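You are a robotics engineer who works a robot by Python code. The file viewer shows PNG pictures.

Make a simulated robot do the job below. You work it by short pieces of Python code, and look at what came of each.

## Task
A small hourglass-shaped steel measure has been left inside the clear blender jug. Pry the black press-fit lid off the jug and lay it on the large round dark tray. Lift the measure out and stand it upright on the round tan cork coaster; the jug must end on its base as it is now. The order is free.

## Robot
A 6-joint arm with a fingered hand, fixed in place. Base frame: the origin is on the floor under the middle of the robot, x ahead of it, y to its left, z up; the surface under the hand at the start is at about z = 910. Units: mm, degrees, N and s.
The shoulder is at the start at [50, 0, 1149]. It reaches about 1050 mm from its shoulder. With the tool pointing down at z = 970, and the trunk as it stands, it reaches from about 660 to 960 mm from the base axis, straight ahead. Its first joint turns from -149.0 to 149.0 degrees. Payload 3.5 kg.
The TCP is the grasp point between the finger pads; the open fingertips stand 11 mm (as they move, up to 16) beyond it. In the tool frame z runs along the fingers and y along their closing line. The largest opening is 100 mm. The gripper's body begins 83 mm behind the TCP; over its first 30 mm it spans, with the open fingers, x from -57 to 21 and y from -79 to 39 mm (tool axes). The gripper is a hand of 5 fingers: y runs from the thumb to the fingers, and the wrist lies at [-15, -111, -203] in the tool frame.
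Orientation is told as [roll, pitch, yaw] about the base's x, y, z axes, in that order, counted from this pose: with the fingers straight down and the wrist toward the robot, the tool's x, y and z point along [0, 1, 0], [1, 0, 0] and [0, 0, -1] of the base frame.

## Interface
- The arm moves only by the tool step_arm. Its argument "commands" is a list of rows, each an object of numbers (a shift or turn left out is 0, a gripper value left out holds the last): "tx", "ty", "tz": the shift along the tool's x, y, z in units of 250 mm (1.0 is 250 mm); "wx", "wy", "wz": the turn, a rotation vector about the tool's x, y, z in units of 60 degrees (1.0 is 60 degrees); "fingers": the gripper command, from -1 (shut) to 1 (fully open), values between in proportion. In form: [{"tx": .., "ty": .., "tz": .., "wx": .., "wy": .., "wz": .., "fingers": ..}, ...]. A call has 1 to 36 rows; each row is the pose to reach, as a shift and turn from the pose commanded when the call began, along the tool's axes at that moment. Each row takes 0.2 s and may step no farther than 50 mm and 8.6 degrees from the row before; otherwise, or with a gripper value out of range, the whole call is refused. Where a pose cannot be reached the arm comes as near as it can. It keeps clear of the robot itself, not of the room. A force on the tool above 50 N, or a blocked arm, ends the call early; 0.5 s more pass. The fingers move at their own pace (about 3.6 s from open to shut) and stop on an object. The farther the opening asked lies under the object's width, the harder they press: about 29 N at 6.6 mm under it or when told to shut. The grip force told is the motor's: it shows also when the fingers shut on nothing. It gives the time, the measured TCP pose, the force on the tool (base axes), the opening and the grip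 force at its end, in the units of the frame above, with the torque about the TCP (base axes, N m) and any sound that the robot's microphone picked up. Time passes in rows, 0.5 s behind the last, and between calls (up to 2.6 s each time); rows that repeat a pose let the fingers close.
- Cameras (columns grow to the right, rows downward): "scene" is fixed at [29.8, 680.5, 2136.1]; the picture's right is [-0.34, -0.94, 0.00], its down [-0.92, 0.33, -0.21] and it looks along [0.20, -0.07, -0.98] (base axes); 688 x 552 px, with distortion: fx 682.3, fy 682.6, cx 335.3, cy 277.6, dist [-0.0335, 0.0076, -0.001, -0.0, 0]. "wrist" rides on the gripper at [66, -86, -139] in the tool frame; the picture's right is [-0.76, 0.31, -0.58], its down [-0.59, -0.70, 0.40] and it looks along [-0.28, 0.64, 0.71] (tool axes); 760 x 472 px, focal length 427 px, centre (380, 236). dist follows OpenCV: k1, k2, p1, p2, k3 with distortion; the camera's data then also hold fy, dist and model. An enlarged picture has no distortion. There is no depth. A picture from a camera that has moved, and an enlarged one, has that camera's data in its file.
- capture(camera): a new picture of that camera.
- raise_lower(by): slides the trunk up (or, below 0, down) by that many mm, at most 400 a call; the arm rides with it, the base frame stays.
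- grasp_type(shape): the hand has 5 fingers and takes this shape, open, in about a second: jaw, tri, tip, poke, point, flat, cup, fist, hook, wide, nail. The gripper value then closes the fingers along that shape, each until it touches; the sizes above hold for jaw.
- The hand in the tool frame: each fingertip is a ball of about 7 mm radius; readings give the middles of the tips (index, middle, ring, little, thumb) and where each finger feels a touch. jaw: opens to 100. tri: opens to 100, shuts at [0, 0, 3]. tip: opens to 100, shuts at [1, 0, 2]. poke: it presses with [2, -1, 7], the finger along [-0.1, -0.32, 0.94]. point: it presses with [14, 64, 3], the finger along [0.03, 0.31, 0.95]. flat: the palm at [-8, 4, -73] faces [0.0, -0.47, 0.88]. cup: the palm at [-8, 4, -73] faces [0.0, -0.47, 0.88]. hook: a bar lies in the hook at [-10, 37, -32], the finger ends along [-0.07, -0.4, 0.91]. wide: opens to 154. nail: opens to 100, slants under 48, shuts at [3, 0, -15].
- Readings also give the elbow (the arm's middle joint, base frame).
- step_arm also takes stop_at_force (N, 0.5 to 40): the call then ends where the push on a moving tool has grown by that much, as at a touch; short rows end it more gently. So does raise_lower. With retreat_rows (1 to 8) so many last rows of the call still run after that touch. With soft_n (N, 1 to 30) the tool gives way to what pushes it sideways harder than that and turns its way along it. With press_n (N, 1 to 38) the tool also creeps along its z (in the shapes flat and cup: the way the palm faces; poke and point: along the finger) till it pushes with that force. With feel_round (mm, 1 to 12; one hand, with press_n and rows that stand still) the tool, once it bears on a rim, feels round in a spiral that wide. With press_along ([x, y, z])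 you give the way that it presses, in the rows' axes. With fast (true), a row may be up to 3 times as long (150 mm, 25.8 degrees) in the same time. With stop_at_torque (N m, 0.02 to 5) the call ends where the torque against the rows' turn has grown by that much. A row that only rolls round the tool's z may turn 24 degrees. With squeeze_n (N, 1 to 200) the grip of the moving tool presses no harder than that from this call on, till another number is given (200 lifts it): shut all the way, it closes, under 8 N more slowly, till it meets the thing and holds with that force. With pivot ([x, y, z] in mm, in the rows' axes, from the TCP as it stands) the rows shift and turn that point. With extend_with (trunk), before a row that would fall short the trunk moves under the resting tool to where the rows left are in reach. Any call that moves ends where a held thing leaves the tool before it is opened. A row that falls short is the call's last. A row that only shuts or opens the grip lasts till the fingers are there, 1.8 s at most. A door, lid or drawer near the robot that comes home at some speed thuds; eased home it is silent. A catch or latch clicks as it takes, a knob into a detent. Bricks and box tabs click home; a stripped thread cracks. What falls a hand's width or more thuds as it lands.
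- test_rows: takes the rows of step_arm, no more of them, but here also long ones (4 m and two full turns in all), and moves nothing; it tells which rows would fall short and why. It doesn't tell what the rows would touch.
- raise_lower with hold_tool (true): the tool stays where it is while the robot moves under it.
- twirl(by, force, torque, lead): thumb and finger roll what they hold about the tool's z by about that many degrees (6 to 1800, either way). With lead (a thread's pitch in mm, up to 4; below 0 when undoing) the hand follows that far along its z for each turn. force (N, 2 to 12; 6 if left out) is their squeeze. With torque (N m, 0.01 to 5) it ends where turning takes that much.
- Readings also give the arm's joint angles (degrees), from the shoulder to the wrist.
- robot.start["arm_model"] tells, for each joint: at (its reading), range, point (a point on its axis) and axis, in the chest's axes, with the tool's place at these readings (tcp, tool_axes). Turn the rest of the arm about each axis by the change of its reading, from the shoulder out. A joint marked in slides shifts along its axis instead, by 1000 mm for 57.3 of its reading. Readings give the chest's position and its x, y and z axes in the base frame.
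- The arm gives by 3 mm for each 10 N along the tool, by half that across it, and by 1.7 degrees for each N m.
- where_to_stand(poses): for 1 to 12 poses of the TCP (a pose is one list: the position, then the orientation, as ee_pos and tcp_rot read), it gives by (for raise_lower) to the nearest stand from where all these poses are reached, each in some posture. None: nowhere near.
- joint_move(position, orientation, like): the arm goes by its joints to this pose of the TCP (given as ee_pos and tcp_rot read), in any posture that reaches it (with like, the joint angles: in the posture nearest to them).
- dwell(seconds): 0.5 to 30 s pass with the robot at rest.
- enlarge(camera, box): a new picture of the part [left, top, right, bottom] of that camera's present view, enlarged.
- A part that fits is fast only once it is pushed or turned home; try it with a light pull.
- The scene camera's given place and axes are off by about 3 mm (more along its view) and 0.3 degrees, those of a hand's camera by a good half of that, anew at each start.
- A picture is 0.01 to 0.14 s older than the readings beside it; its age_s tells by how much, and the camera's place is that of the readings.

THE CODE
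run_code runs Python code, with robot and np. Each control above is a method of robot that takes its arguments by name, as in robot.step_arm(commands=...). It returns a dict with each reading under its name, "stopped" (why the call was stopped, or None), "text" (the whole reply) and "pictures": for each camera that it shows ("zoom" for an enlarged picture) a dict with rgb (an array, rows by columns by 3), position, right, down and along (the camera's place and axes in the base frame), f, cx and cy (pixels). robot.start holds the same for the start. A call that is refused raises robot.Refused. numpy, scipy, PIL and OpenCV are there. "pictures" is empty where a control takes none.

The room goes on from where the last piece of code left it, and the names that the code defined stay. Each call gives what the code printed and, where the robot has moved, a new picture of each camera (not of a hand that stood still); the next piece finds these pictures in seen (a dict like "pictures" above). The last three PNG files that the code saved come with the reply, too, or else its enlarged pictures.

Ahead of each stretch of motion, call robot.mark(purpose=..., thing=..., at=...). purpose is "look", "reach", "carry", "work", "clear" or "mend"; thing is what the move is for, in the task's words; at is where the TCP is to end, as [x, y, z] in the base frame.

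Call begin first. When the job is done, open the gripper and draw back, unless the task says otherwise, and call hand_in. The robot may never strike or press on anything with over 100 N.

Request:
begin()

```text
The code runs in /workdir/runs/start0.
clock: 0.0
ee_pos: [590.4, 450.9, 1438.3]
tcp_rot: [-0.1, 0.0, 0.0]
ft_force: [0.2, -0.4, 0.4]
wrist_torque: [-0.01, -0.02, -0.03]
gripper_width: 99.8
grip_force: 0.0
shape: jaw
fingertips: [[6.0, 55.0, 0.0], [-10.6, 56.8, 3.9], [-27.9, 57.0, 0.1], [-43.0, 52.9, -21.3], [0.0, -58.9, 3.0]]
joint angles: [-45.3, 128.8, 0.0, 17.4, -25.7, -99.8, 34.3]
elbow: [426.0, 376.9, 1575.3]
trunk travel left (down, up): [-644.0, 66.0]
chest position: [-1.5, 2.8, 1149.2]
chest axes: [[1.0, 0.0002, 0.0009], [-0.0002, 1.0, -0.0016], [-0.0009, 0.0016, 1.0]]
at 0 s; pictures: scene, wrist
```

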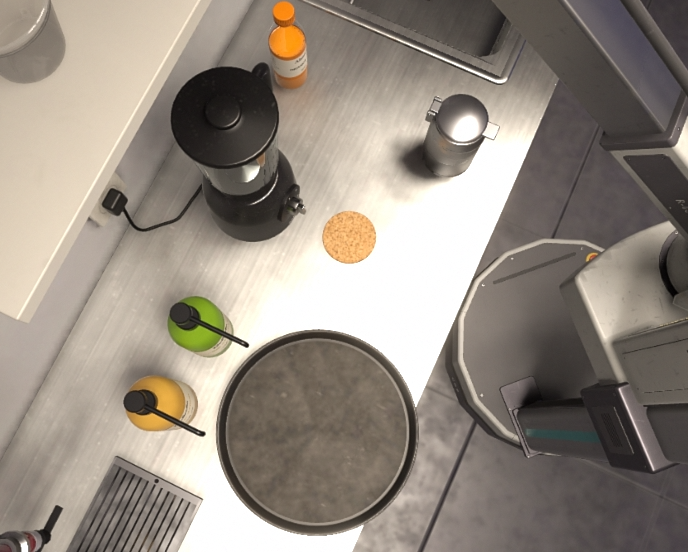

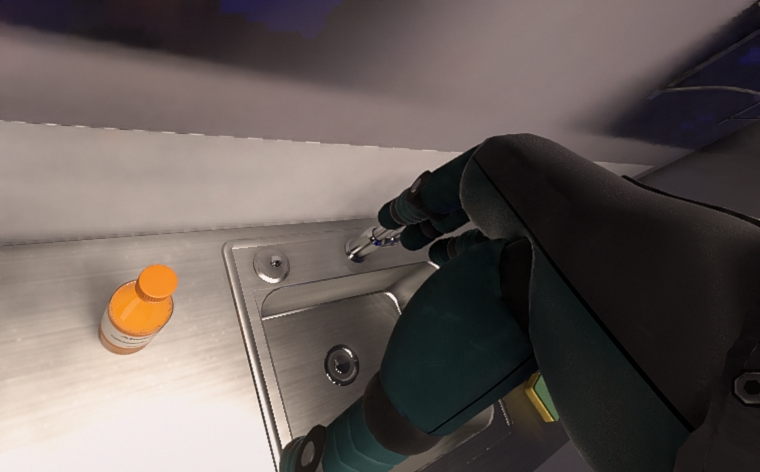

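```python
import json
s=robot.start
for k,v in s.items():
    if k!='pictures': print(k, v)
for c,p in s['pictures'].items():
    print(c,{k:v for k,v in p.items() if k!='rgb'})
z1=robot.enlarge(camera='scene', box=[150,50,330,250])
print(z1['text']); print({k:v for k,v in z1['pictures']['zoom'].items() if k!='rgb'})
print([m for m in dir(robot) if not m.startswith('_')])
```

```text
stopped None
text clock: 0.0
ee_pos: [590.4, 450.9, 1438.3]
tcp_rot: [-0.1, 0.0, 0.0]
ft_force: [0.2, -0.4, 0.4]
wrist_torque: [-0.01, -0.02, -0.03]
gripper_width: 99.8
grip_force: 0.0
shape: jaw
fingertips: [[6.0, 55.0, 0.0], [-10.6, 56.8, 3.9], [-27.9, 57.0, 0.1], [-43.0, 52.9, -21.3], [0.0, -58.9, 3.0]]
joint angles: [-45.3, 128.8, 0.0, 17.4, -25.7, -99.8, 34.3]
elbow: [426.0, 376.9, 1575.3]
trunk travel left (down, up): [-644.0, 66.0]
chest position: [-1.5, 2.8, 1149.2]
chest axes: [[1.0, 0.0002, 0.0009], [-0.0002, 1.0, -0.0016], [-0.0009, 0.0016, 1.0]]
clock 0.0
ee_pos [590.4, 450.9, 1438.3]
tcp_rot [-0.1, 0.0, 0.0]
ft_force [0.2, -0.4, 0.4]
wrist_torque [-0.01, -0.02, -0.03]
gripper_width 99.8
grip_force 0.0
shape jaw
fingertips [[6.0, 55.0, 0.0], [-10.6, 56.8, 3.9], [-27.9, 57.0, 0.1], [-43.0, 52.9, -21.3], [0.0, -58.9, 3.0]]
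joint angles [-45.3, 128.8, 0.0, 17.4, -25.7, -99.8, 34.3]
elbow [426.0, 376.9, 1575.3]
trunk travel left (down, up) [-644.0, 66.0]
chest position [-1.5, 2.8, 1149.2]
chest axes [[1.0, 0.0002, 0.0009], [-0.0002, 1.0, -0.0016], [-0.0009, 0.0016, 1.0]]
arm_model {'at': [-45.28, 128.82, 0.0, 17.41, -25.67, -99.81, 34.25], 'range': [[-147.0, 147.0], [38.0, 138.0], [0.0, 0.0], [0.0, 19.0], [-164.0, 164.0], [-115.0, 115.0], [-172.0, 172.0]], 'point': [[50.9, -1.7, -129.7], [51.0, -1.9, 0.3], [248.6, 197.0, 226.1], [426.3, 376.0, 429.2], [426.3, 376.0, 429.2], [481.2, 431.3, 492.0], [520.3, 431.4, 440.0]], 'axis': [[-0.0009, 0.0016, -1.0], [0.7105, -0.7037, -0.0018], [0.0, 0.0, 0.0], [0.5488, 0.5526, 0.6273], [0.5488, 0.5526, 0.6273], [0.4496, -0.8277, 0.3358], [0.6009, 0.0022, -0.7993]], 'slides': [False, False, False, True, False, False, False], 'tcp': [592.2, 446.8, 288.9], 'tool_axes': [[0.0003, 1.0, 0.003], [1.0, -0.0003, -0.0012], [-0.0012, 0.003, -1.0]]}
scene {'position': array([  29.8,  680.5, 2136.1]), 'right': array([-0.3397, -0.9405,  0.    ]), 'down': array([-0.9199,  0.3322, -0.2081]), 'along': array([ 0.1958, -0.0707, -0.9781]), 'f': 682.3, 'cx': 335.3, 'cy': 277.6, 'fy': 682.6, 'dist': array([-0.0335,  0.0076, -0.001 , -0.    ,  0.    ]), 'model': 'radial', 'age_s': 0.08}
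wrist {'position': array([ 502.4,  517.8, 1575.7]), 'right': array([ 0.3067, -0.7579,  0.5758]), 'down': array([-0.7024, -0.5885, -0.4005]), 'along': array([ 0.6424, -0.2815, -0.7128]), 'f': 426.9, 'cx': 380.0, 'cy': 236.0, 'age_s': 0.045}
2.73 times; it has an f, cx and cy of its own
{'position': array([  29.8,  680.5, 2136.1]), 'right': array([-0.3397, -0.9405,  0.    ]), 'down': array([-0.9199,  0.3322, -0.2081]), 'along': array([ 0.1958, -0.0707, -0.9781]), 'f': 1859.7, 'cx': 605.1, 'cy': 622.8, 'age_s': 0.08}
['Refused', 'start']
at 0 s; pictures: 002_zoom.png
```

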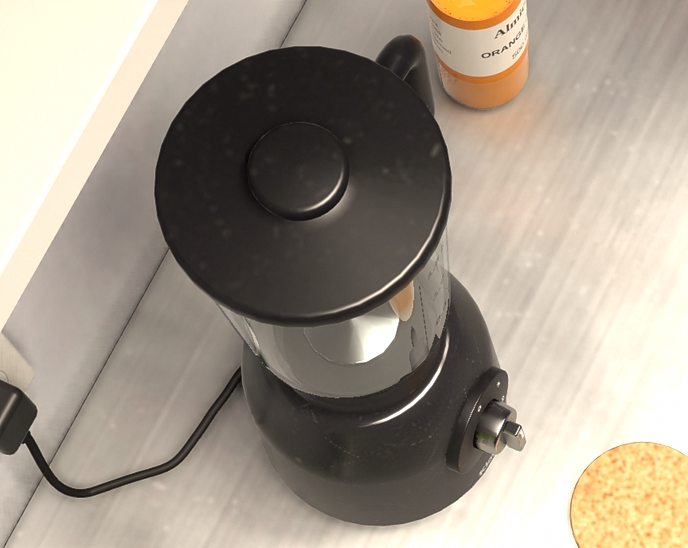

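```python
import cv2
from PIL import Image, ImageDraw
from scipy.spatial.transform import Rotation as Rot
def ray(p,u,v):
    if 'dist' in p and p['dist'] is not None:
        K=np.array([[p['f'],0,p['cx']],[0,p.get('fy',p['f']),p['cy']],[0,0,1]])
        x,y=cv2.undistortPoints(np.array([[[u,v]]],float),K,np.array(p['dist']))[0,0]
    else:
        x,y=(u-p['cx'])/p['f'],(v-p['cy'])/p['f']
    d=np.array(p['along'])+x*np.array(p['right'])+y*np.array(p['down'])
    return np.array(p['position'],float),d/np.linalg.norm(d)
def atz(p,u,v,z):
    o,d=ray(p,u,v); return o+d*(z-o[2])/d[2]
def proj(p,X):
    X=np.atleast_2d(X)-np.array(p['position'])
    c=np.stack([X@p['right'],X@p['down'],X@p['along']],1)
    if 'dist' in p and p['dist'] is not None:
        K=np.array([[p['f'],0,p['cx']],[0,p.get('fy',p['f']),p['cy']],[0,0,1]])
        return cv2.projectPoints(c,np.zeros(3),np.zeros(3),K,np.array(p['dist']))[0][:,0]
    return np.stack([p['cx']+p['f']*c[:,0]/c[:,2],p['cy']+p['f']*c[:,1]/c[:,2]],1)
S0=s['pictures']['scene']
np.set_printoptions(precision=1,suppress=True)
for n,(u,v) in dict(coaster=(349,237),coL=(323,237),coR=(376,237),tray=(317,432),trL=(217,432),trR=(418,432),shaker=(447,160),orange=(291,75),green=(212,337),yellow=(175,405),base=(250,198),edge1=(556,80),edge2=(355,550),wall1=(250,10),wall2=(20,440)).items():
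    print(n,atz(S0,u,v,910))
Z={}
def zoom(cam,box,name=None):
    r=robot.enlarge(camera=cam,box=box); p=r['pictures']['zoom']
    if name: Z[name]=p
    return p
zoom('scene',[165,55,290,175],'lid')
zoom('scene',[195,140,310,245],'base')
zoom('scene',[0,0,344,330],'wall')
```

```text
coaster [339.2 541.7 910. ]
coL [355.6 587.2 910. ]
coR [322.1 494.4 910. ]
tray [ 25.4 716.3 910. ]
trL [ 84.9 881.7 910. ]
trR [-35.  549.4 910. ]
shaker [418.6 313.3 910. ]
orange [687.6 535.6 910. ]
green [247.7 838.6 910. ]
yellow [154.6 937.6 910. ]
base [474.1 691.1 910. ]
edge1 [501.4  48.1 910. ]
edge2 [-182.2  721.4  910. ]
wall1 [851.6 566.5 910. ]
wall2 [ 188.5 1214.5  910. ]
at 0 s; pictures: 003_zoom.png, 004_zoom.png, 005_zoom.png
```

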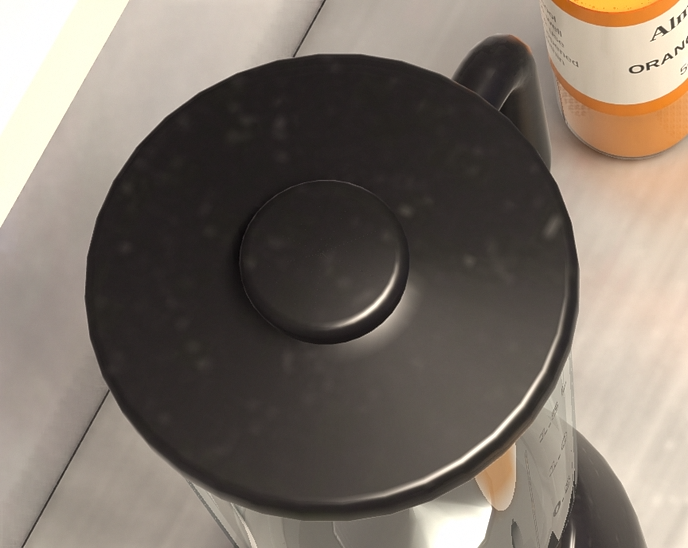

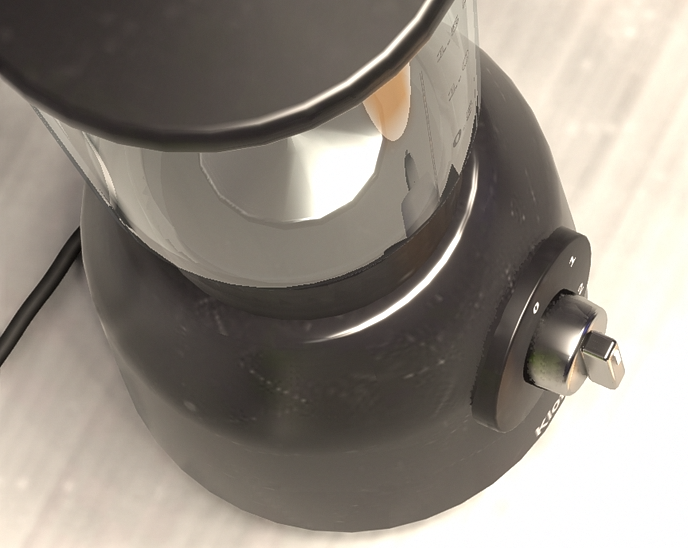

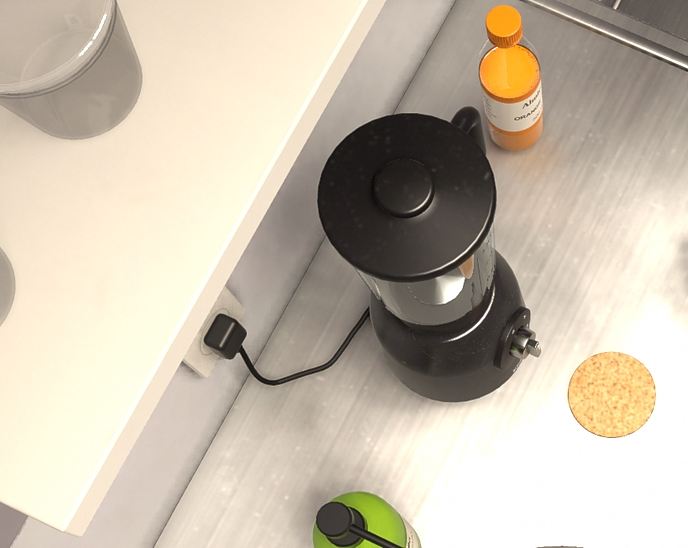

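```python
from scipy.optimize import least_squares
def fitc(p,pts,z):
    P=np.array([atz(p,u,v,z)[:2] for u,v in pts])
    r=least_squares(lambda q:np.linalg.norm(P-q[:2],axis=1)-q[2],[*P.mean(0),50])
    return r.x,np.abs(r.fun).max()
basepts=[(130,415),(165,461),(215,500),(280,524),(350,532),(420,522),(480,497),(530,455)]
print(fitc(Z['base'],basepts,910), fitc(Z['base'],basepts,918))
lidpts=[(86,295),(100,210),(150,130),(240,70),(330,54),(420,68),(500,112),(555,182),(579,270),(565,350),(510,442),(430,500),(330,520),(240,505),(150,448),(103,380)]
knobpts=[(240,260),(265,203),(325,180),(385,204),(409,260),(385,320),(325,344),(265,320)]
for z in range(1200,1361,20):
    print(z,fitc(Z['lid'],lidpts,z),fitc(Z['lid'],knobpts,z))
jugb=[(125,225),(160,257),(220,281),(280,288),(340,278),(400,252),(445,210),(470,160)]
meas=[(201,155),(218,192),(250,213),(290,221),(325,217),(357,198),(378,167)]
for z in range(1020,1161,20):
    print(z,fitc(Z['base'],jugb,z),fitc(Z['base'],meas,z))
for z in (1300,1400,1500,1600):
    print(z,[ (atz(S0,u,v,z), atz(S0,u,v,z)[:2]@np.array([.702,.712])) for u,v in [(205,0),(20,318)]])
zoom('wrist',[0,0,380,260]);
```

```text
(array([476.8, 683.1,  91.2]), np.float64(0.5639708288379808)) (array([473.9, 683. ,  90.6]), np.float64(0.5602910581934992))
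1200 (array([501.7, 684.4,  81.1]), np.float64(1.4754599308162568)) (array([509.5, 684.2,  28.3]), np.float64(0.7470993420651126))
1220 (array([491.7, 684.3,  79.4]), np.float64(1.4439363770227231)) (array([499.2, 684.1,  27.7]), np.float64(0.7311373877515983))
1240 (array([481.6, 684.2,  77.7]), np.float64(1.4124128238817093)) (array([489. , 684. ,  27.1]), np.float64(0.7151754335576115))
1260 (array([471.5, 684.1,  75.9]), np.float64(1.3808892702928404)) (array([478.8, 684. ,  26.5]), np.float64(0.699213479107911))
1280 (array([461.4, 684. ,  74.2]), np.float64(1.3493657158139314)) (array([468.5, 683.9,  25.9]), np.float64(0.6832515246719417))
1300 (array([451.3, 684. ,  72.5]), np.float64(1.3178421629032329)) (array([458.3, 683.8,  25.3]), np.float64(0.6672895704953028))
1320 (array([441.2, 683.9,  70.7]), np.float64(1.286318608467397)) (array([448. , 683.7,  24.7]), np.float64(0.6513276161437638))
1340 (array([431.2, 683.8,  69. ]), np.float64(1.2547950547428997)) (array([437.8, 683.6,  24.1]), np.float64(0.6353656617431156))
1360 (array([421.1, 683.7,  67.3]), np.float64(1.223271501704204)) (array([427.5, 683.6,  23.5]), np.float64(0.6194037074404086))
1020 (array([509.2, 682.9,  68.2]), np.float64(0.6295353888625783)) (array([494.9, 683.5,  31.3]), np.float64(0.48708319618071627))
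1040 (array([500.6, 682.8,  66.9]), np.float64(0.6182544028517043)) (array([486.5, 683.5,  30.8]), np.float64(0.47835488875189824))
1060 (array([492. , 682.8,  65.7]), np.float64(0.6069734174877226)) (array([478.2, 683.4,  30.2]), np.float64(0.46962658134935964))
1080 (array([483.4, 682.7,  64.5]), np.float64(0.5956924324365218)) (array([469.9, 683.3,  29.6]), np.float64(0.46089827386154525))
1100 (array([474.8, 682.7,  63.3]), np.float64(0.5844114465650847)) (array([461.5, 683.3,  29.1]), np.float64(0.4521699664637886))
1120 (array([466.2, 682.7,  62.1]), np.float64(0.573130461484844)) (array([453.2, 683.2,  28.5]), np.float64(0.44344165898583654))
1140 (array([457.6, 682.6,  60.8]), np.float64(0.5618494760908206)) (array([444.9, 683.2,  28. ]), np.float64(0.43471335150359636))
1160 (array([449. , 682.6,  59.6]), np.float64(0.5505684907927275)) (array([436.5, 683.1,  27.4]), np.float64(0.4259850440527977))
1300 [(array([ 626.3,  656.3, 1300. ]), np.float64(906.9304813234106)), (array([ 282.1, 1007.1, 1300. ]), np.float64(915.0551383380716))]
1400 [(array([ 555. ,  659.2, 1400. ]), np.float64(858.910521830119)), (array([ 251.9,  968. , 1400. ]), np.float64(866.063446155549))]
1500 [(array([ 483.6,  662.1, 1500. ]), np.float64(810.8905623368275)), (array([ 221.7,  929. , 1500. ]), np.float64(817.0717539730264))]
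1600 [(array([ 412.3,  665. , 1600. ]), np.float64(762.8706028435361)), (array([ 191.6,  889.9, 1600. ]), np.float64(768.0800617905037))]
at 0 s; pictures: 006_zoom.png
```

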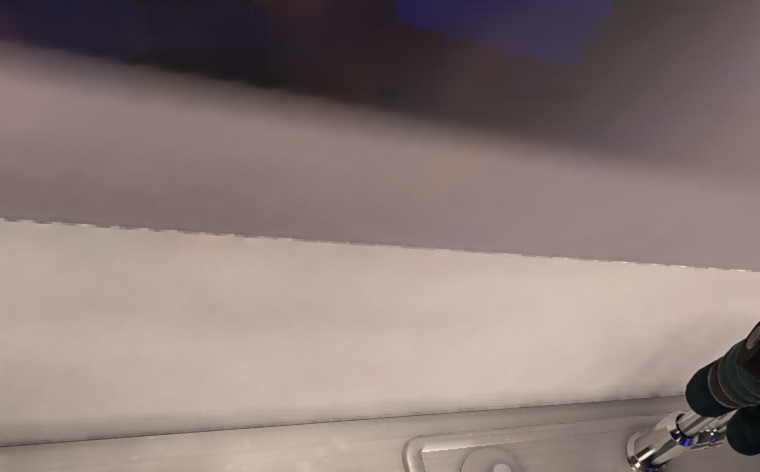

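```python
W0=s['pictures']['wrist']
N=np.array([.702,.712,0]);N/=np.linalg.norm(N);T=np.array([-N[1],N[0],0])
def atn(p,u,v,n):
    o,d=ray(p,u,v); return o+d*(n-o@N)/(d@N)
for uv in [(0,245),(200,230),(380,215)]:
    P=atz(W0,*uv,910);print('back edge',P,P@N,P@T)
for uv in [(0,122),(240,138),(470,154),(640,166)]:
    P=atn(W0,*uv,1000);print('line',P,P@N,P@T)
for uv in [(0,25),(240,80)]:
    P=atn(W0,*uv,1000);print('blur',P,P@N,P@T)
def tri(obs):
    A=np.zeros((3,3));b=np.zeros(3)
    for p,u,v in obs:
        o,d=ray(p,u,v);M=np.eye(3)-np.outer(d,d);A+=M;b+=M@o
    X=np.linalg.solve(A,b)
    return X,[np.linalg.norm(np.cross(X-ray(p,u,v)[0],ray(p,u,v)[1])) for p,u,v in obs]
print(tri([(S0,284,11),(W0,158,280)]))
zoom('scene',[0,150,200,450],'w2')
zoom('scene',[0,0,240,190],'w3')
zoom('scene',[400,0,688,552],'w4');
```

```text
back edge [693.7 723.2 910. ] 1002.0546967803126 13.77730250482786
back edge [868.9 550.3 910. ] 1001.8661826679892 -232.37528744629842
back edge [1152.6  275.2  910. ] 1005.212048802302 -627.5110535190253
line [ 700.6  713.6 1177.8] 1000.0 2.138231112283257
line [ 848.2  568.  1177.5] 999.9999999999999 -205.17388786004489
line [1158.6  262.  1174.7] 1000.0 -641.1030020011202
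line [1800.8 -371.2 1168.1] 1000.0000000000001 -1542.9640393323532
blur [ 704.   710.2 1286.7] 1000.0000000000001 -2.658498832084933
blur [ 824.6  591.3 1270.9] 1000.0 -172.0666395307291
(array([ 665.7,  538.5, 1156.8]), [np.float64(0.06577704844903859), np.float64(0.06577704844898151)])
at 0 s; pictures: 007_zoom.png, 008_zoom.png, 009_zoom.png
```

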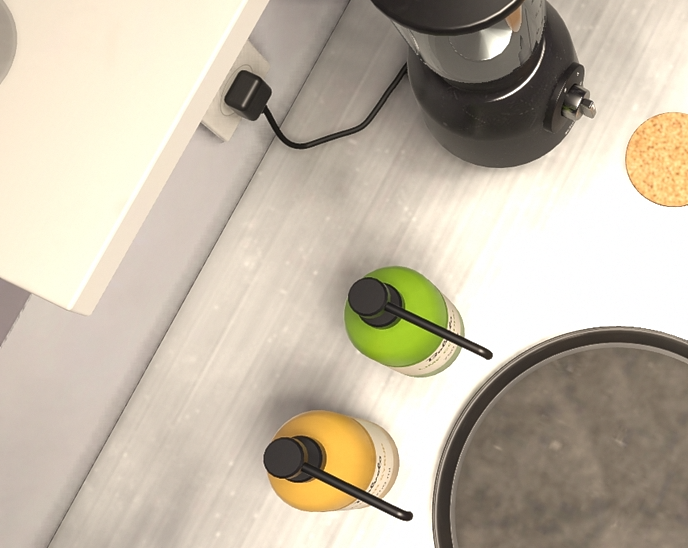

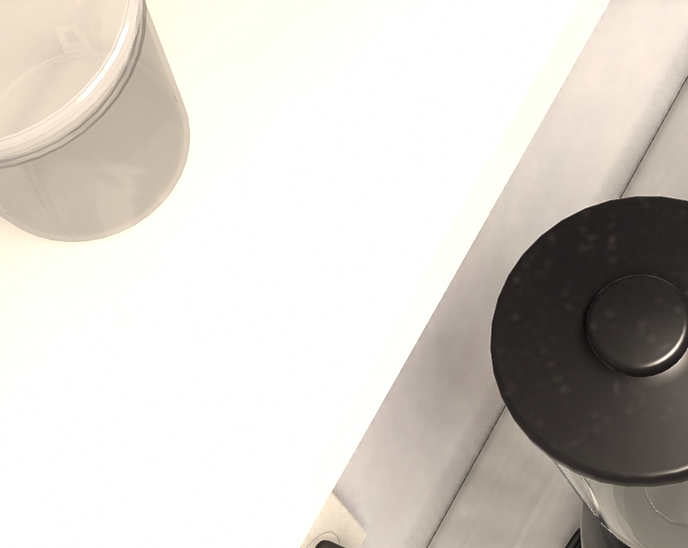

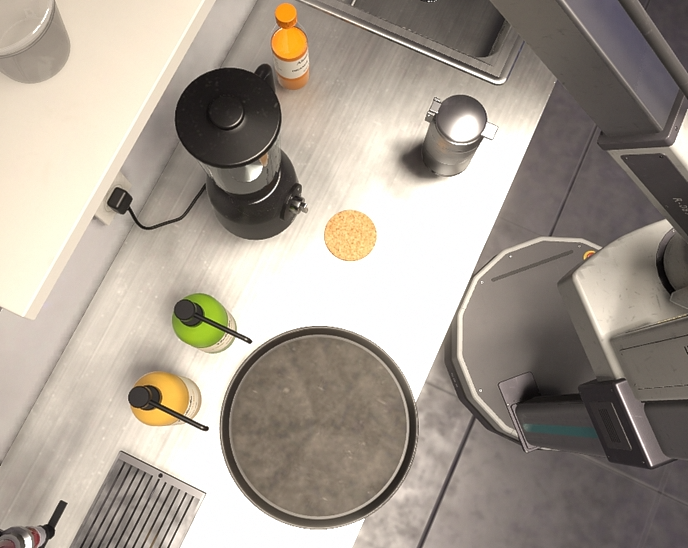

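```python
p=zoom('wrist',[480,0,760,175],'wr')
im=p['rgb'].astype(float)/255
Image.fromarray((np.clip(im**0.5,0,1)*255).astype(np.uint8)).save('a.png')
p=zoom('scene',[0,250,115,342],'sh')
Image.fromarray(p['rgb']).save('b.png')
p=zoom('scene',[0,0,115,190],'sh2')
Image.fromarray(p['rgb']).save('c.png')
```

```text
at 0 s; pictures: a.png, b.png, c.png
```

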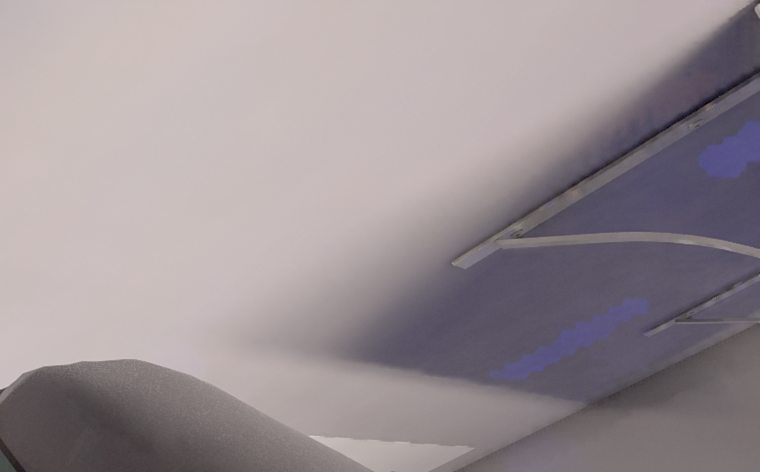

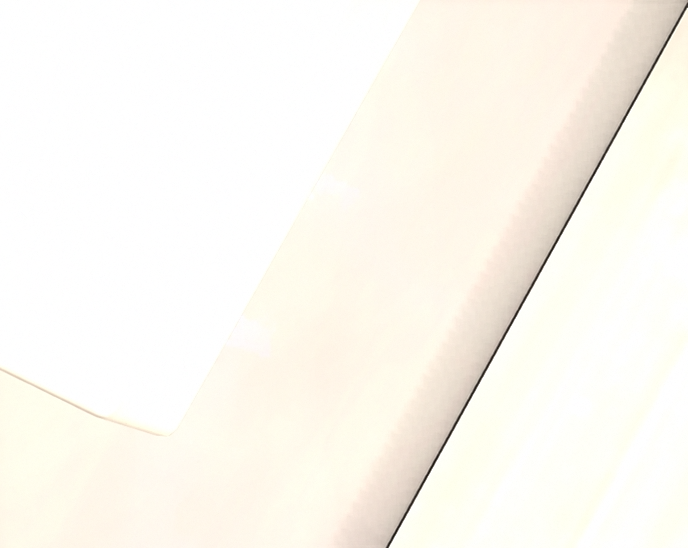

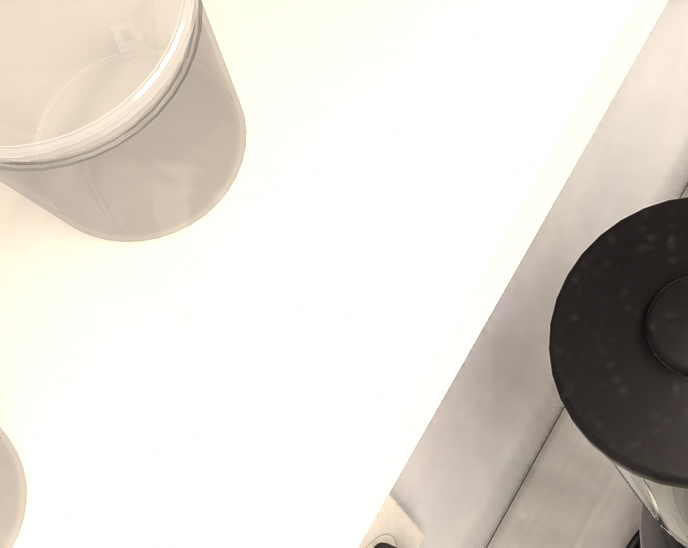

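```python
for uv in [(458,265),(757,15),(650,332)]:
    P=atn(Z['wr'],*uv,1005);print(P,P@N,P@T)
for z in (1500,1550,1600,1650,1700):
    A=atz(Z['sh'],100,416,z)
    o,d=ray(Z['sh'],170,436); k=((A-o)[:2]@d[:2])/(d[:2]@d[:2]); B=o+k*d
    c=fitc(Z['sh2'],[(60,222),(120,241),(190,225),(230,185),(246,135)],z)[0]
    print(z,A,'n',A@N,'t',A@T,'thick',z-B[2],'tub n',c[:2]@N[:2],'r',c[2], 'corner n',atz(S0,0,0,z)@N)
R0=np.array([[0,1,0],[1,0,0],[0,0,-1.]]).T
def Rof(rpy): return Rot.from_euler('xyz',rpy,degrees=True).as_matrix()@R0
def rpyof(R): return Rot.from_matrix(R@R0.T).as_euler('xyz',degrees=True)
print(Rof(s['tcp_rot']))
for yaw in (0,30,55,90):
    print(yaw,robot.where_to_stand(poses=[[476,683,1260,0,0,yaw],[476,683,1130,0,0,yaw],[339,542,970,0,0,yaw],[25,716,950,0,0,yaw+30]])['text'])
```

```text
[1384.5   46.3 1391.2] 1005.0 -953.4155547522772
[1308.5  121.2 1584.7] 1004.9999999999999 -846.678608179472
[1800.9 -364.2 1394.8] 1005.0000000000002 -1538.107770066085
1500 [ 220.9  932.5 1500. ] n 819.1565318090738 t 497.4209949441047 thick 24.97250989301483 tub n 953.6522456425648 r 39.850983327872676 corner n 1009.3987361615436
1550 [ 205.9  912.7 1550. ] n 794.501820687827 t 494.20844456661 thick 23.009570898123002 tub n 918.4256343630133 r 36.718536911371395 corner n 969.7902281253093
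1600 [ 190.9  892.9 1600. ] n 769.8471095665802 t 490.9958941891153 thick 21.046631903231173 tub n 883.1990230826037 r 33.5860904941272 corner n 930.181720089075
1650 [ 175.8  873.1 1650. ] n 745.1923984453333 t 487.78334381162057 thick 19.083692908339117 tub n 847.9724118000573 r 30.453644074979273 corner n 890.5732120528407
1700 [ 160.8  853.3 1700. ] n 720.5376873240865 t 484.5707934341259 thick 17.120753913447516 tub n 812.7458005190653 r 27.321197657214547 corner n 850.9647040166066
[[ 0.  1.  0.]
 [ 1.  0. -0.]
 [-0.  0. -1.]]
0 by: None
30 by: None
55 by: 0.0
90 by: None
at 0 s; pictures: scene, wrist
```

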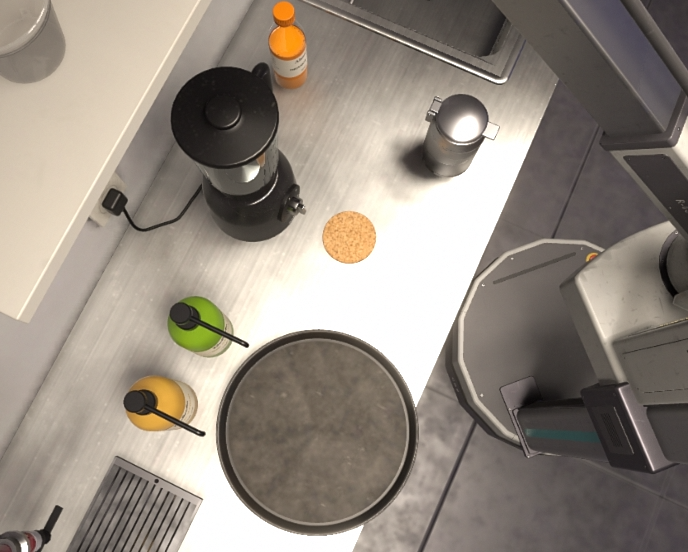

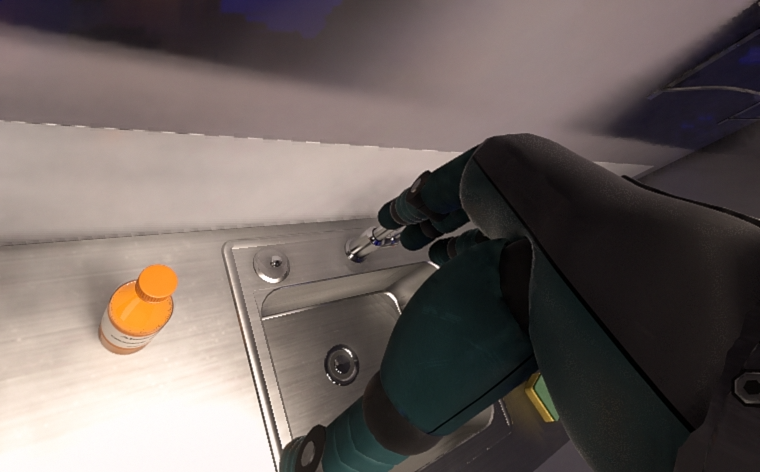

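```python
for uv in [(350,355),(585,402)]:
    P=atn(Z['wr'],*uv,1005);print('shadow2',P,P@T)
from scipy.spatial.transform import Slerp
from scipy.interpolate import CubicSpline, PchipInterpolator
cmd={'p':np.array(s['ee_pos'],float),'R':Rof(s['tcp_rot'])}
last=s
def row(p,R,f=None):
    d=cmd['R'].T@(np.array(p)-cmd['p'])/250; w=np.degrees(Rot.from_matrix(cmd['R'].T@R).as_rotvec())/60
    r=dict(tx=d[0],ty=d[1],tz=d[2],wx=w[0],wy=w[1],wz=w[2]); r={k:float(v) for k,v in r.items()}
    if f is not None: r['fingers']=float(np.clip(f,-1,1))
    return r
def path(wps,v=32,w=6,ease=True,nmin=2):
    P=[cmd['p']]+[np.array(a[0],float) for a in wps]; Rs=[cmd['R']]+[a[1] for a in wps]
    L=[0]
    for i in range(1,len(P)):
        L.append(L[-1]+max(np.linalg.norm(P[i]-P[i-1])/v,np.degrees(Rot.from_matrix(Rs[i-1].T@Rs[i]).magnitude())/w,1e-3))
    L=np.array(L); cs=PchipInterpolator(L,np.array(P))
    rv=PchipInterpolator(L,np.array([Rot.from_matrix(Rs[0].T@R).as_rotvec() for R in Rs]))
    n=max(nmin,int(np.ceil(L[-1]*(1.3 if ease else 1))))
    u=np.arange(1,n+1)/n
    if ease: u=0.5*u+0.5*(3*u**2-2*u**3)
    return [(cs(x*L[-1]),Rs[0]@Rot.from_rotvec(rv(x*L[-1])).as_matrix()) for x in u]
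def rows(poses,f=None):
    fs=f if isinstance(f,(list,np.ndarray)) else [f]*len(poses)
    return [row(p,R,ff) for (p,R),ff in zip(poses,fs)]
def run(poses,f=None,**kw):
    global last
    r=robot.step_arm(commands=rows(poses,f),**kw); last=r
    if r['stopped']: cmd['p']=np.array(r['ee_pos'],float); cmd['R']=Rof(r['tcp_rot'])
    else: cmd['p']=np.array(poses[-1][0],float); cmd['R']=poses[-1][1]
    print(r['text']); return r
AX=np.array([476,683.5])
A=np.array([455,610,1335.])
ps=path([([530,515,1365],Rof([0,0,27])),(A,Rof([0,0,55]))])
print(len(ps)); print(robot.test_rows(commands=rows(ps))['text'])
for p,R in ps: 
    k=p+R@np.array([-15,39,-110]); wv=p+R@np.array([-15,-111,-203]); print(p,'knuckle n,z %.0f %.0f wrist %.0f %.0f'%(k@N,k[2],wv@N,wv[2]))
```

```text
shadow2 [1425.6    5.8 1285.6] -1011.0890143098726
shadow2 [1959.4 -520.5 1278.8] -1760.7424291745895
12
every row is in reach
fingertips at the last pose, as now bent (base frame): [[482.0, 658.0, 1334.0], [497.0, 650.0, 1330.0], [511.0, 640.0, 1334.0], [521.0, 628.0, 1355.0], [422.0, 562.0, 1331.0]]
[ 584.6  456.4 1428.5] knuckle n,z 754 1538 wrist 644 1631
[ 576.7  464.2 1415.8] knuckle n,z 757 1526 wrist 640 1619
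[ 566.8  474.4 1401.7] knuckle n,z 760 1512 wrist 636 1605
[ 555.3  486.7 1387.4] knuckle n,z 763 1497 wrist 632 1590
[ 542.5  500.8 1374.5] knuckle n,z 767 1484 wrist 630 1577
[ 528.8  516.4 1364.2] knuckle n,z 771 1474 wrist 629 1567
[ 514.5  533.2 1355.7] knuckle n,z 776 1466 wrist 629 1559
[ 500.3  550.8 1348.2] knuckle n,z 780 1458 wrist 631 1551
[ 486.5  568.4 1342.3] knuckle n,z 785 1452 wrist 635 1545
[ 473.9  584.8 1338.3] knuckle n,z 789 1448 wrist 639 1541
[ 463.2  599.  1336. ] knuckle n,z 792 1446 wrist 643 1539
[ 455.  610. 1335.] knuckle n,z 795 1445 wrist 647 1538
at 0 s; pictures: scene, wrist
```

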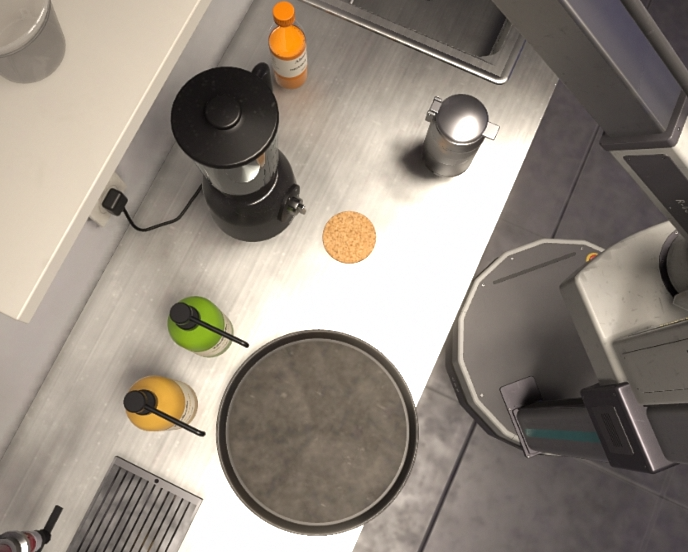

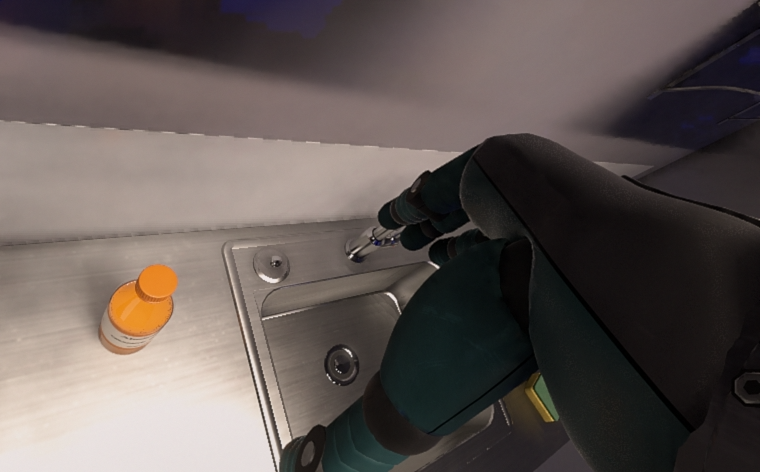

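```python
A=np.array([462,590,1330.])
ps=path([([532,508,1365],Rof([0,0,27])),(A,Rof([0,0,55]))])
robot.mark(purpose='reach',thing='black press-fit lid',at=A.tolist())
r=run(ps)
W1=r['pictures'].get('wrist')
```

```text
clock: 3.4
ee_pos: [461.9, 590.1, 1330.6]
tcp_rot: [-0.4, 0.1, 55.0]
ft_force: [0.4, 0.9, 0.2]
wrist_torque: [0.02, -0.01, 0.0]
gripper_width: 99.8
grip_force: 0.1
shape: jaw
fingertips: [[6.0, 55.0, 0.0], [-10.6, 56.8, 3.9], [-27.9, 57.0, 0.1], [-43.0, 52.9, -21.3], [0.0, -58.9, 3.0]]
joint angles: [-53.4, 122.4, 0.0, 13.7, 0.8, -85.3, -1.4]
elbow: [360.3, 420.6, 1478.7]
joints allow a turn about the tool's z of: [80.0, -50.0]
trunk travel left (down, up): [-644.0, 66.0]
chest position: [-1.7, 3.0, 1149.2]
chest axes: [[1.0, 0.0, 0.001], [0.0, 1.0, -0.0018], [-0.001, 0.0018, 1.0]]
at 3 s; pictures: scene, wrist
```

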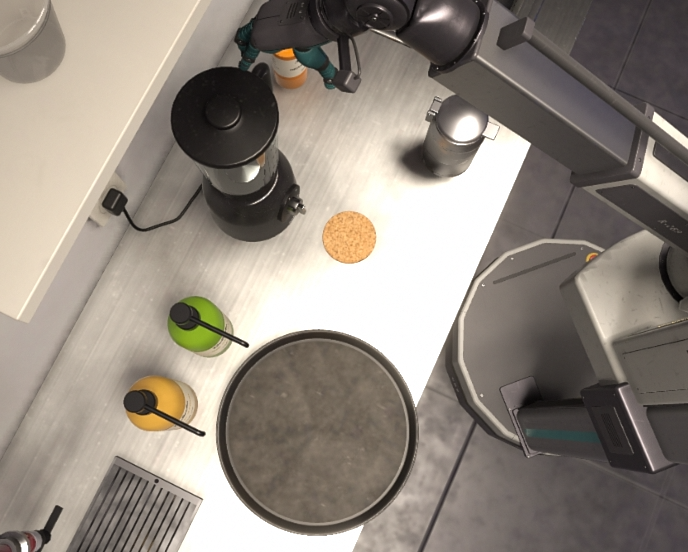

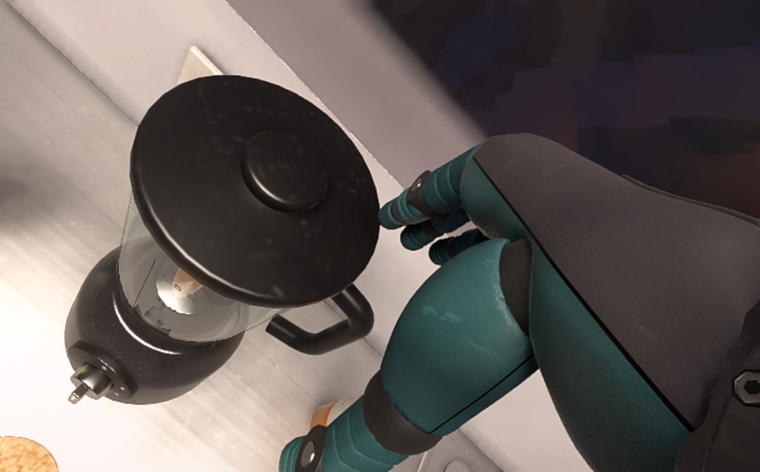

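```python
W1=seen['wrist']
p=zoom('wrist',[110,60,400,320],'wl')
p=zoom('wrist',[220,120,350,220],'wk')
p=zoom('wrist',[105,215,275,350],'wm')
```

```text
at 3 s; pictures: 022_zoom.png, 023_zoom.png, 024_zoom.png
```

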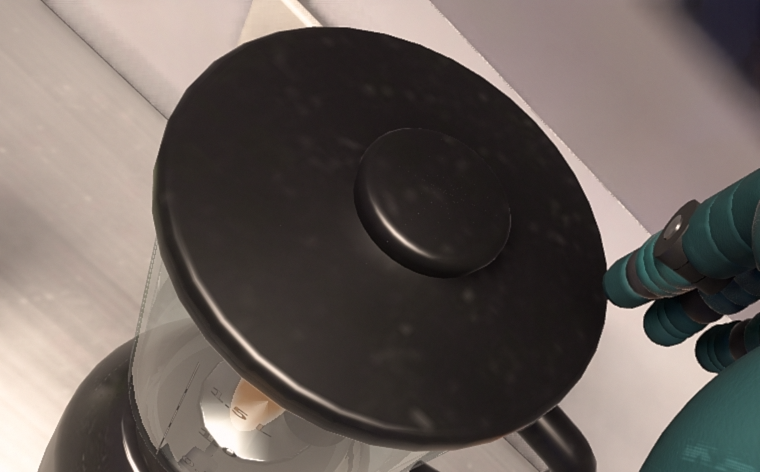

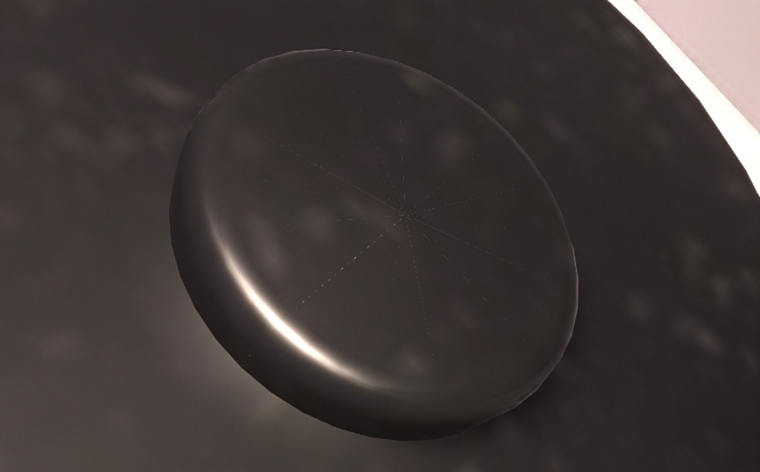

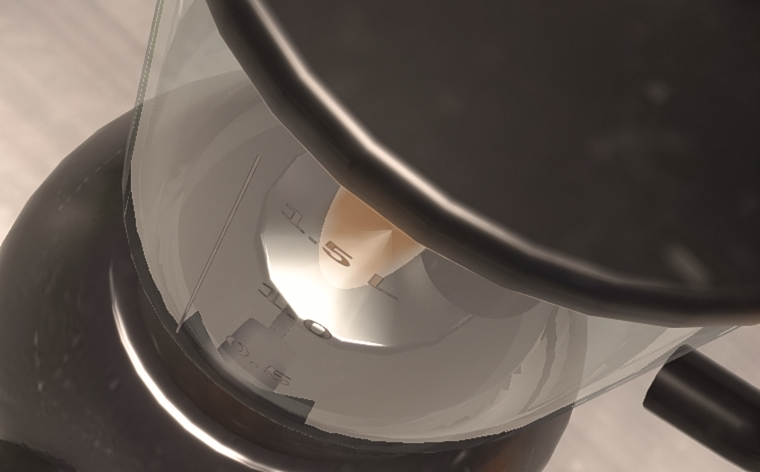

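```python
print('knob top',tri([(Z['wk'],404,213),(Z['lid'],323,254)]))
wl=[(153,205),(165,125),(215,62),(270,34),(325,27),(400,38),(470,70),(540,125),(585,190),(606,270),(600,345),(570,397),(500,438),(440,450),(370,444),(300,418),(235,370),(180,295)]
wk=[(170,220),(190,130),(245,70),(325,49),(420,68),(510,132),(565,215),(578,290),(555,370),(490,422),(410,440),(320,422),(235,360),(185,285)]
for z in range(1230,1285,5):
    print(z,'lid',fitc(Z['lid'],lidpts,z)[0],fitc(Z['wl'],wl,z)[0],'knob',fitc(Z['lid'],knobpts,z)[0],fitc(Z['wk'],wk,z)[0])
hub=[(305,152),(268,195),(261,232),(270,280),(300,318),(345,342),(400,349),(450,336),(478,318)]
for z in range(1040,1110,10): print(z,fitc(Z['wm'],hub,z)[0],fitc(Z['base'],meas,z)[0],atz(Z['wm'],388,232,z), fitc(Z['wm'],[(422,255),(432,285),(460,308),(495,318),(525,313),(545,300)],z)[0])
def circ(c,r,z,n=72):
    a=np.linspace(0,2*np.pi,n); return np.stack([c[0]+r*np.cos(a),c[1]+r*np.sin(a),np.full(n,z)],1)
def overlay(p,curves,fn,g=1.0):
    im=Image.fromarray((np.clip((p['rgb']/255.)**g,0,1)*255).astype(np.uint8)); d=ImageDraw.Draw(im)
    for i,c in enumerate(curves):
        d.line([tuple(x) for x in proj(p,c)],fill=['red','lime','cyan','yellow','magenta','orange'][i%6],width=1)
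    im.save(fn)
overlay(Z['wk'],[], 'a.png',0.45)
overlay(Z['lid'],[], 'b.png',0.45)
```

```text
knob top (array([ 457.9,  683.7, 1295.4]), [np.float64(4.521118960620409), np.float64(4.521118960620388)])
1230 lid [486.6 684.3  78.5] [476.7 712.5  89.9] knob [494.1 684.1  27.4] [485.  723.7  34. ]
1235 lid [484.1 684.2  78.1] [474.2 709.3  88. ] knob [491.6 684.1  27.2] [482.4 720.3  33.3]
1240 lid [481.6 684.2  77.7] [471.7 706.   86.1] knob [489.  684.   27.1] [479.7 716.8  32.6]
1245 lid [479.1 684.2  77.2] [469.3 702.8  84.2] knob [486.4 684.   26.9] [477.  713.3  31.8]
1250 lid [476.5 684.2  76.8] [466.8 699.6  82.3] knob [483.9 684.   26.8] [474.4 709.9  31.1]
1255 lid [474.  684.2  76.4] [464.3 696.4  80.5] knob [481.3 684.   26.6] [471.7 706.4  30.4]
1260 lid [471.5 684.1  75.9] [461.8 693.1  78.6] knob [478.8 684.   26.5] [469.  703.   29.7]
1265 lid [469.  684.1  75.5] [459.3 689.9  76.7] knob [476.2 683.9  26.3] [466.4 699.5  29. ]
1270 lid [466.4 684.1  75.1] [456.8 686.7  74.8] knob [473.6 683.9  26.2] [463.7 696.   28.3]
1275 lid [463.9 684.1  74.6] [454.3 683.5  72.9] knob [471.1 683.9  26. ] [461.  692.6  27.6]
1280 lid [461.4 684.   74.2] [451.8 680.2  71. ] knob [468.5 683.9  25.9] [458.4 689.1  26.9]
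1040 [469.6 702.6  33.4] [486.5 683.5  30.8] [ 468.8  703.7 1040. ] [498.6 698.9  20.9]
1050 [467.  699.3  32.6] [482.4 683.4  30.5] [ 466.2  700.3 1050. ] [495.3 695.6  20.4]
1060 [464.4 695.9  31.8] [478.2 683.4  30.2] [ 463.6  696.9 1060. ] [492.  692.3  20. ]
1070 [461.8 692.5  31. ] [474.  683.4  29.9] [ 461.   693.5 1070. ] [488.7 689.1  19.5]
1080 [459.2 689.2  30.2] [469.9 683.3  29.6] [ 458.5  690.1 1080. ] [485.4 685.8  19. ]
1090 [456.6 685.8  29.5] [465.7 683.3  29.4] [ 455.9  686.7 1090. ] [482.2 682.5  18.5]
1100 [453.9 682.5  28.7] [461.5 683.3  29.1] [ 453.3  683.3 1100. ] [478.9 679.2  18. ]
at 3 s; pictures: a.png, b.png
```

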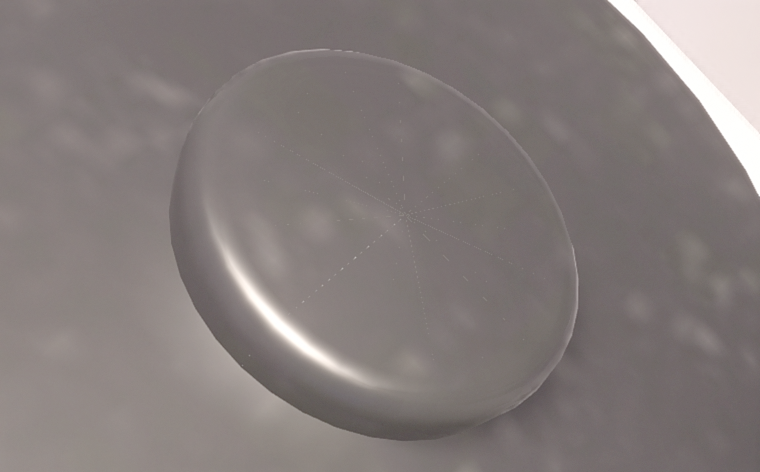

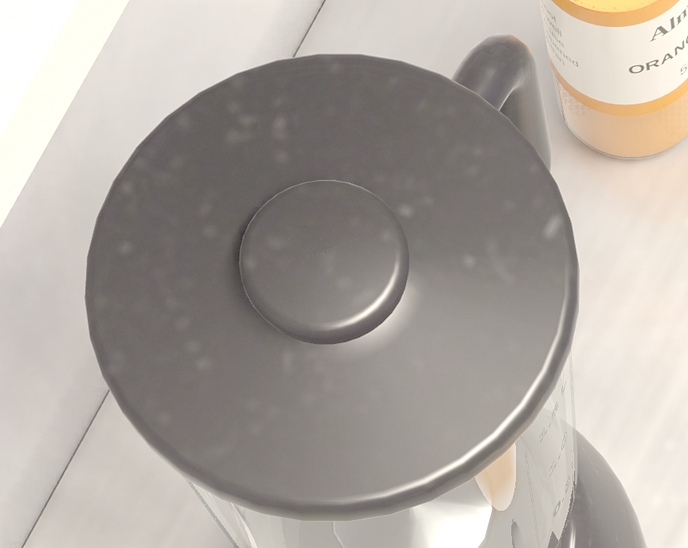

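```python
def tips(r):
    R=Rof(r['tcp_rot']); return np.array(r['ee_pos'])+np.array(r['fingertips'])@R.T
def ball(p,X,rad=7):
    d=X-p['position']; d/=np.linalg.norm(d); a=np.cross(d,[0.3,0.2,1]); a/=np.linalg.norm(a); b=np.cross(d,a)
    t=np.linspace(0,2*np.pi,40); return X+rad*(np.outer(np.cos(t),a)+np.outer(np.sin(t),b))
p=zoom('scene',[225,10,365,122],'st'); overlay(p,[ball(p,X) for X in tips(last)],'a.png',0.6)
p=zoom('wrist',[350,160,510,280],'wt'); overlay(p,[ball(p,X) for X in tips(last)],'b.png',0.6)
overlay(W1,[circ([339,541.5],49,914),circ([476.8,683],91,910),circ([457,687],91,910),np.array([N*1001+T*t+[0,0,910] for t in range(-100,700,50)]),ball(W1,tips(last)[4])],'c.png',0.7)
```

```text
at 3 s; pictures: a.png, b.png, c.png
```

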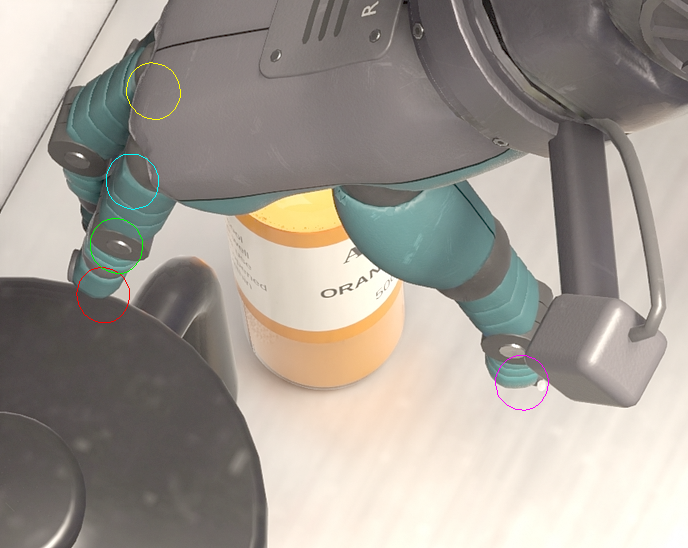

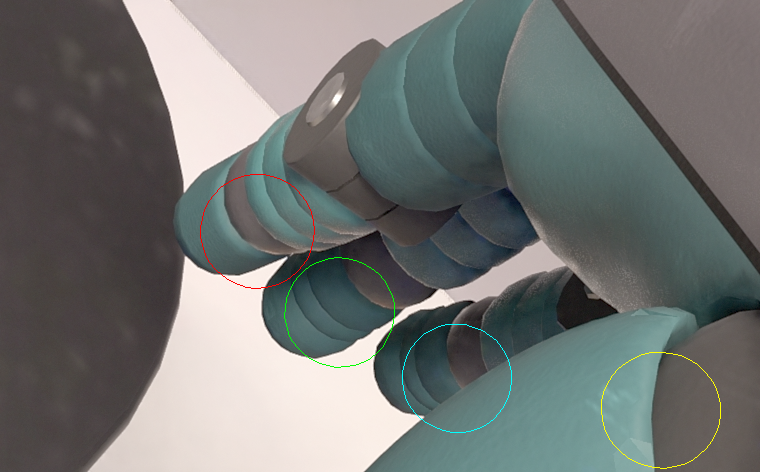

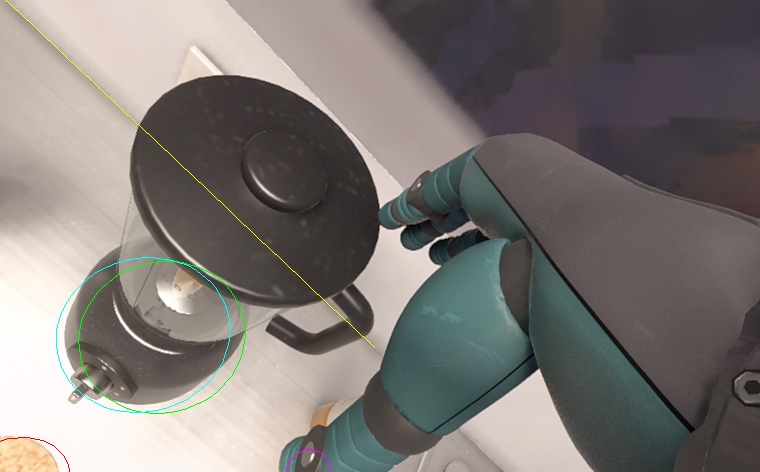

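```python
r1=last; TP=tips(last)
def corr(p,q):
    q=np.array(q); M=np.stack([p['right'],p['down'],p['along']],1)
    o=dict(p); o['position']=np.array(p['position'])+M@q[:3]
    M2=M@Rot.from_rotvec(np.radians(q[3:6])).as_matrix()
    o['right'],o['down'],o['along']=M2.T; return o
p=zoom('wrist',[0,392,130,472],'wc'); p=zoom('scene',[292,190,407,282],'sc'); p=zoom('wrist',[40,330,170,410],'wd')
```

```text
at 3 s; pictures: 027_zoom.png, 028_zoom.png, 029_zoom.png
```

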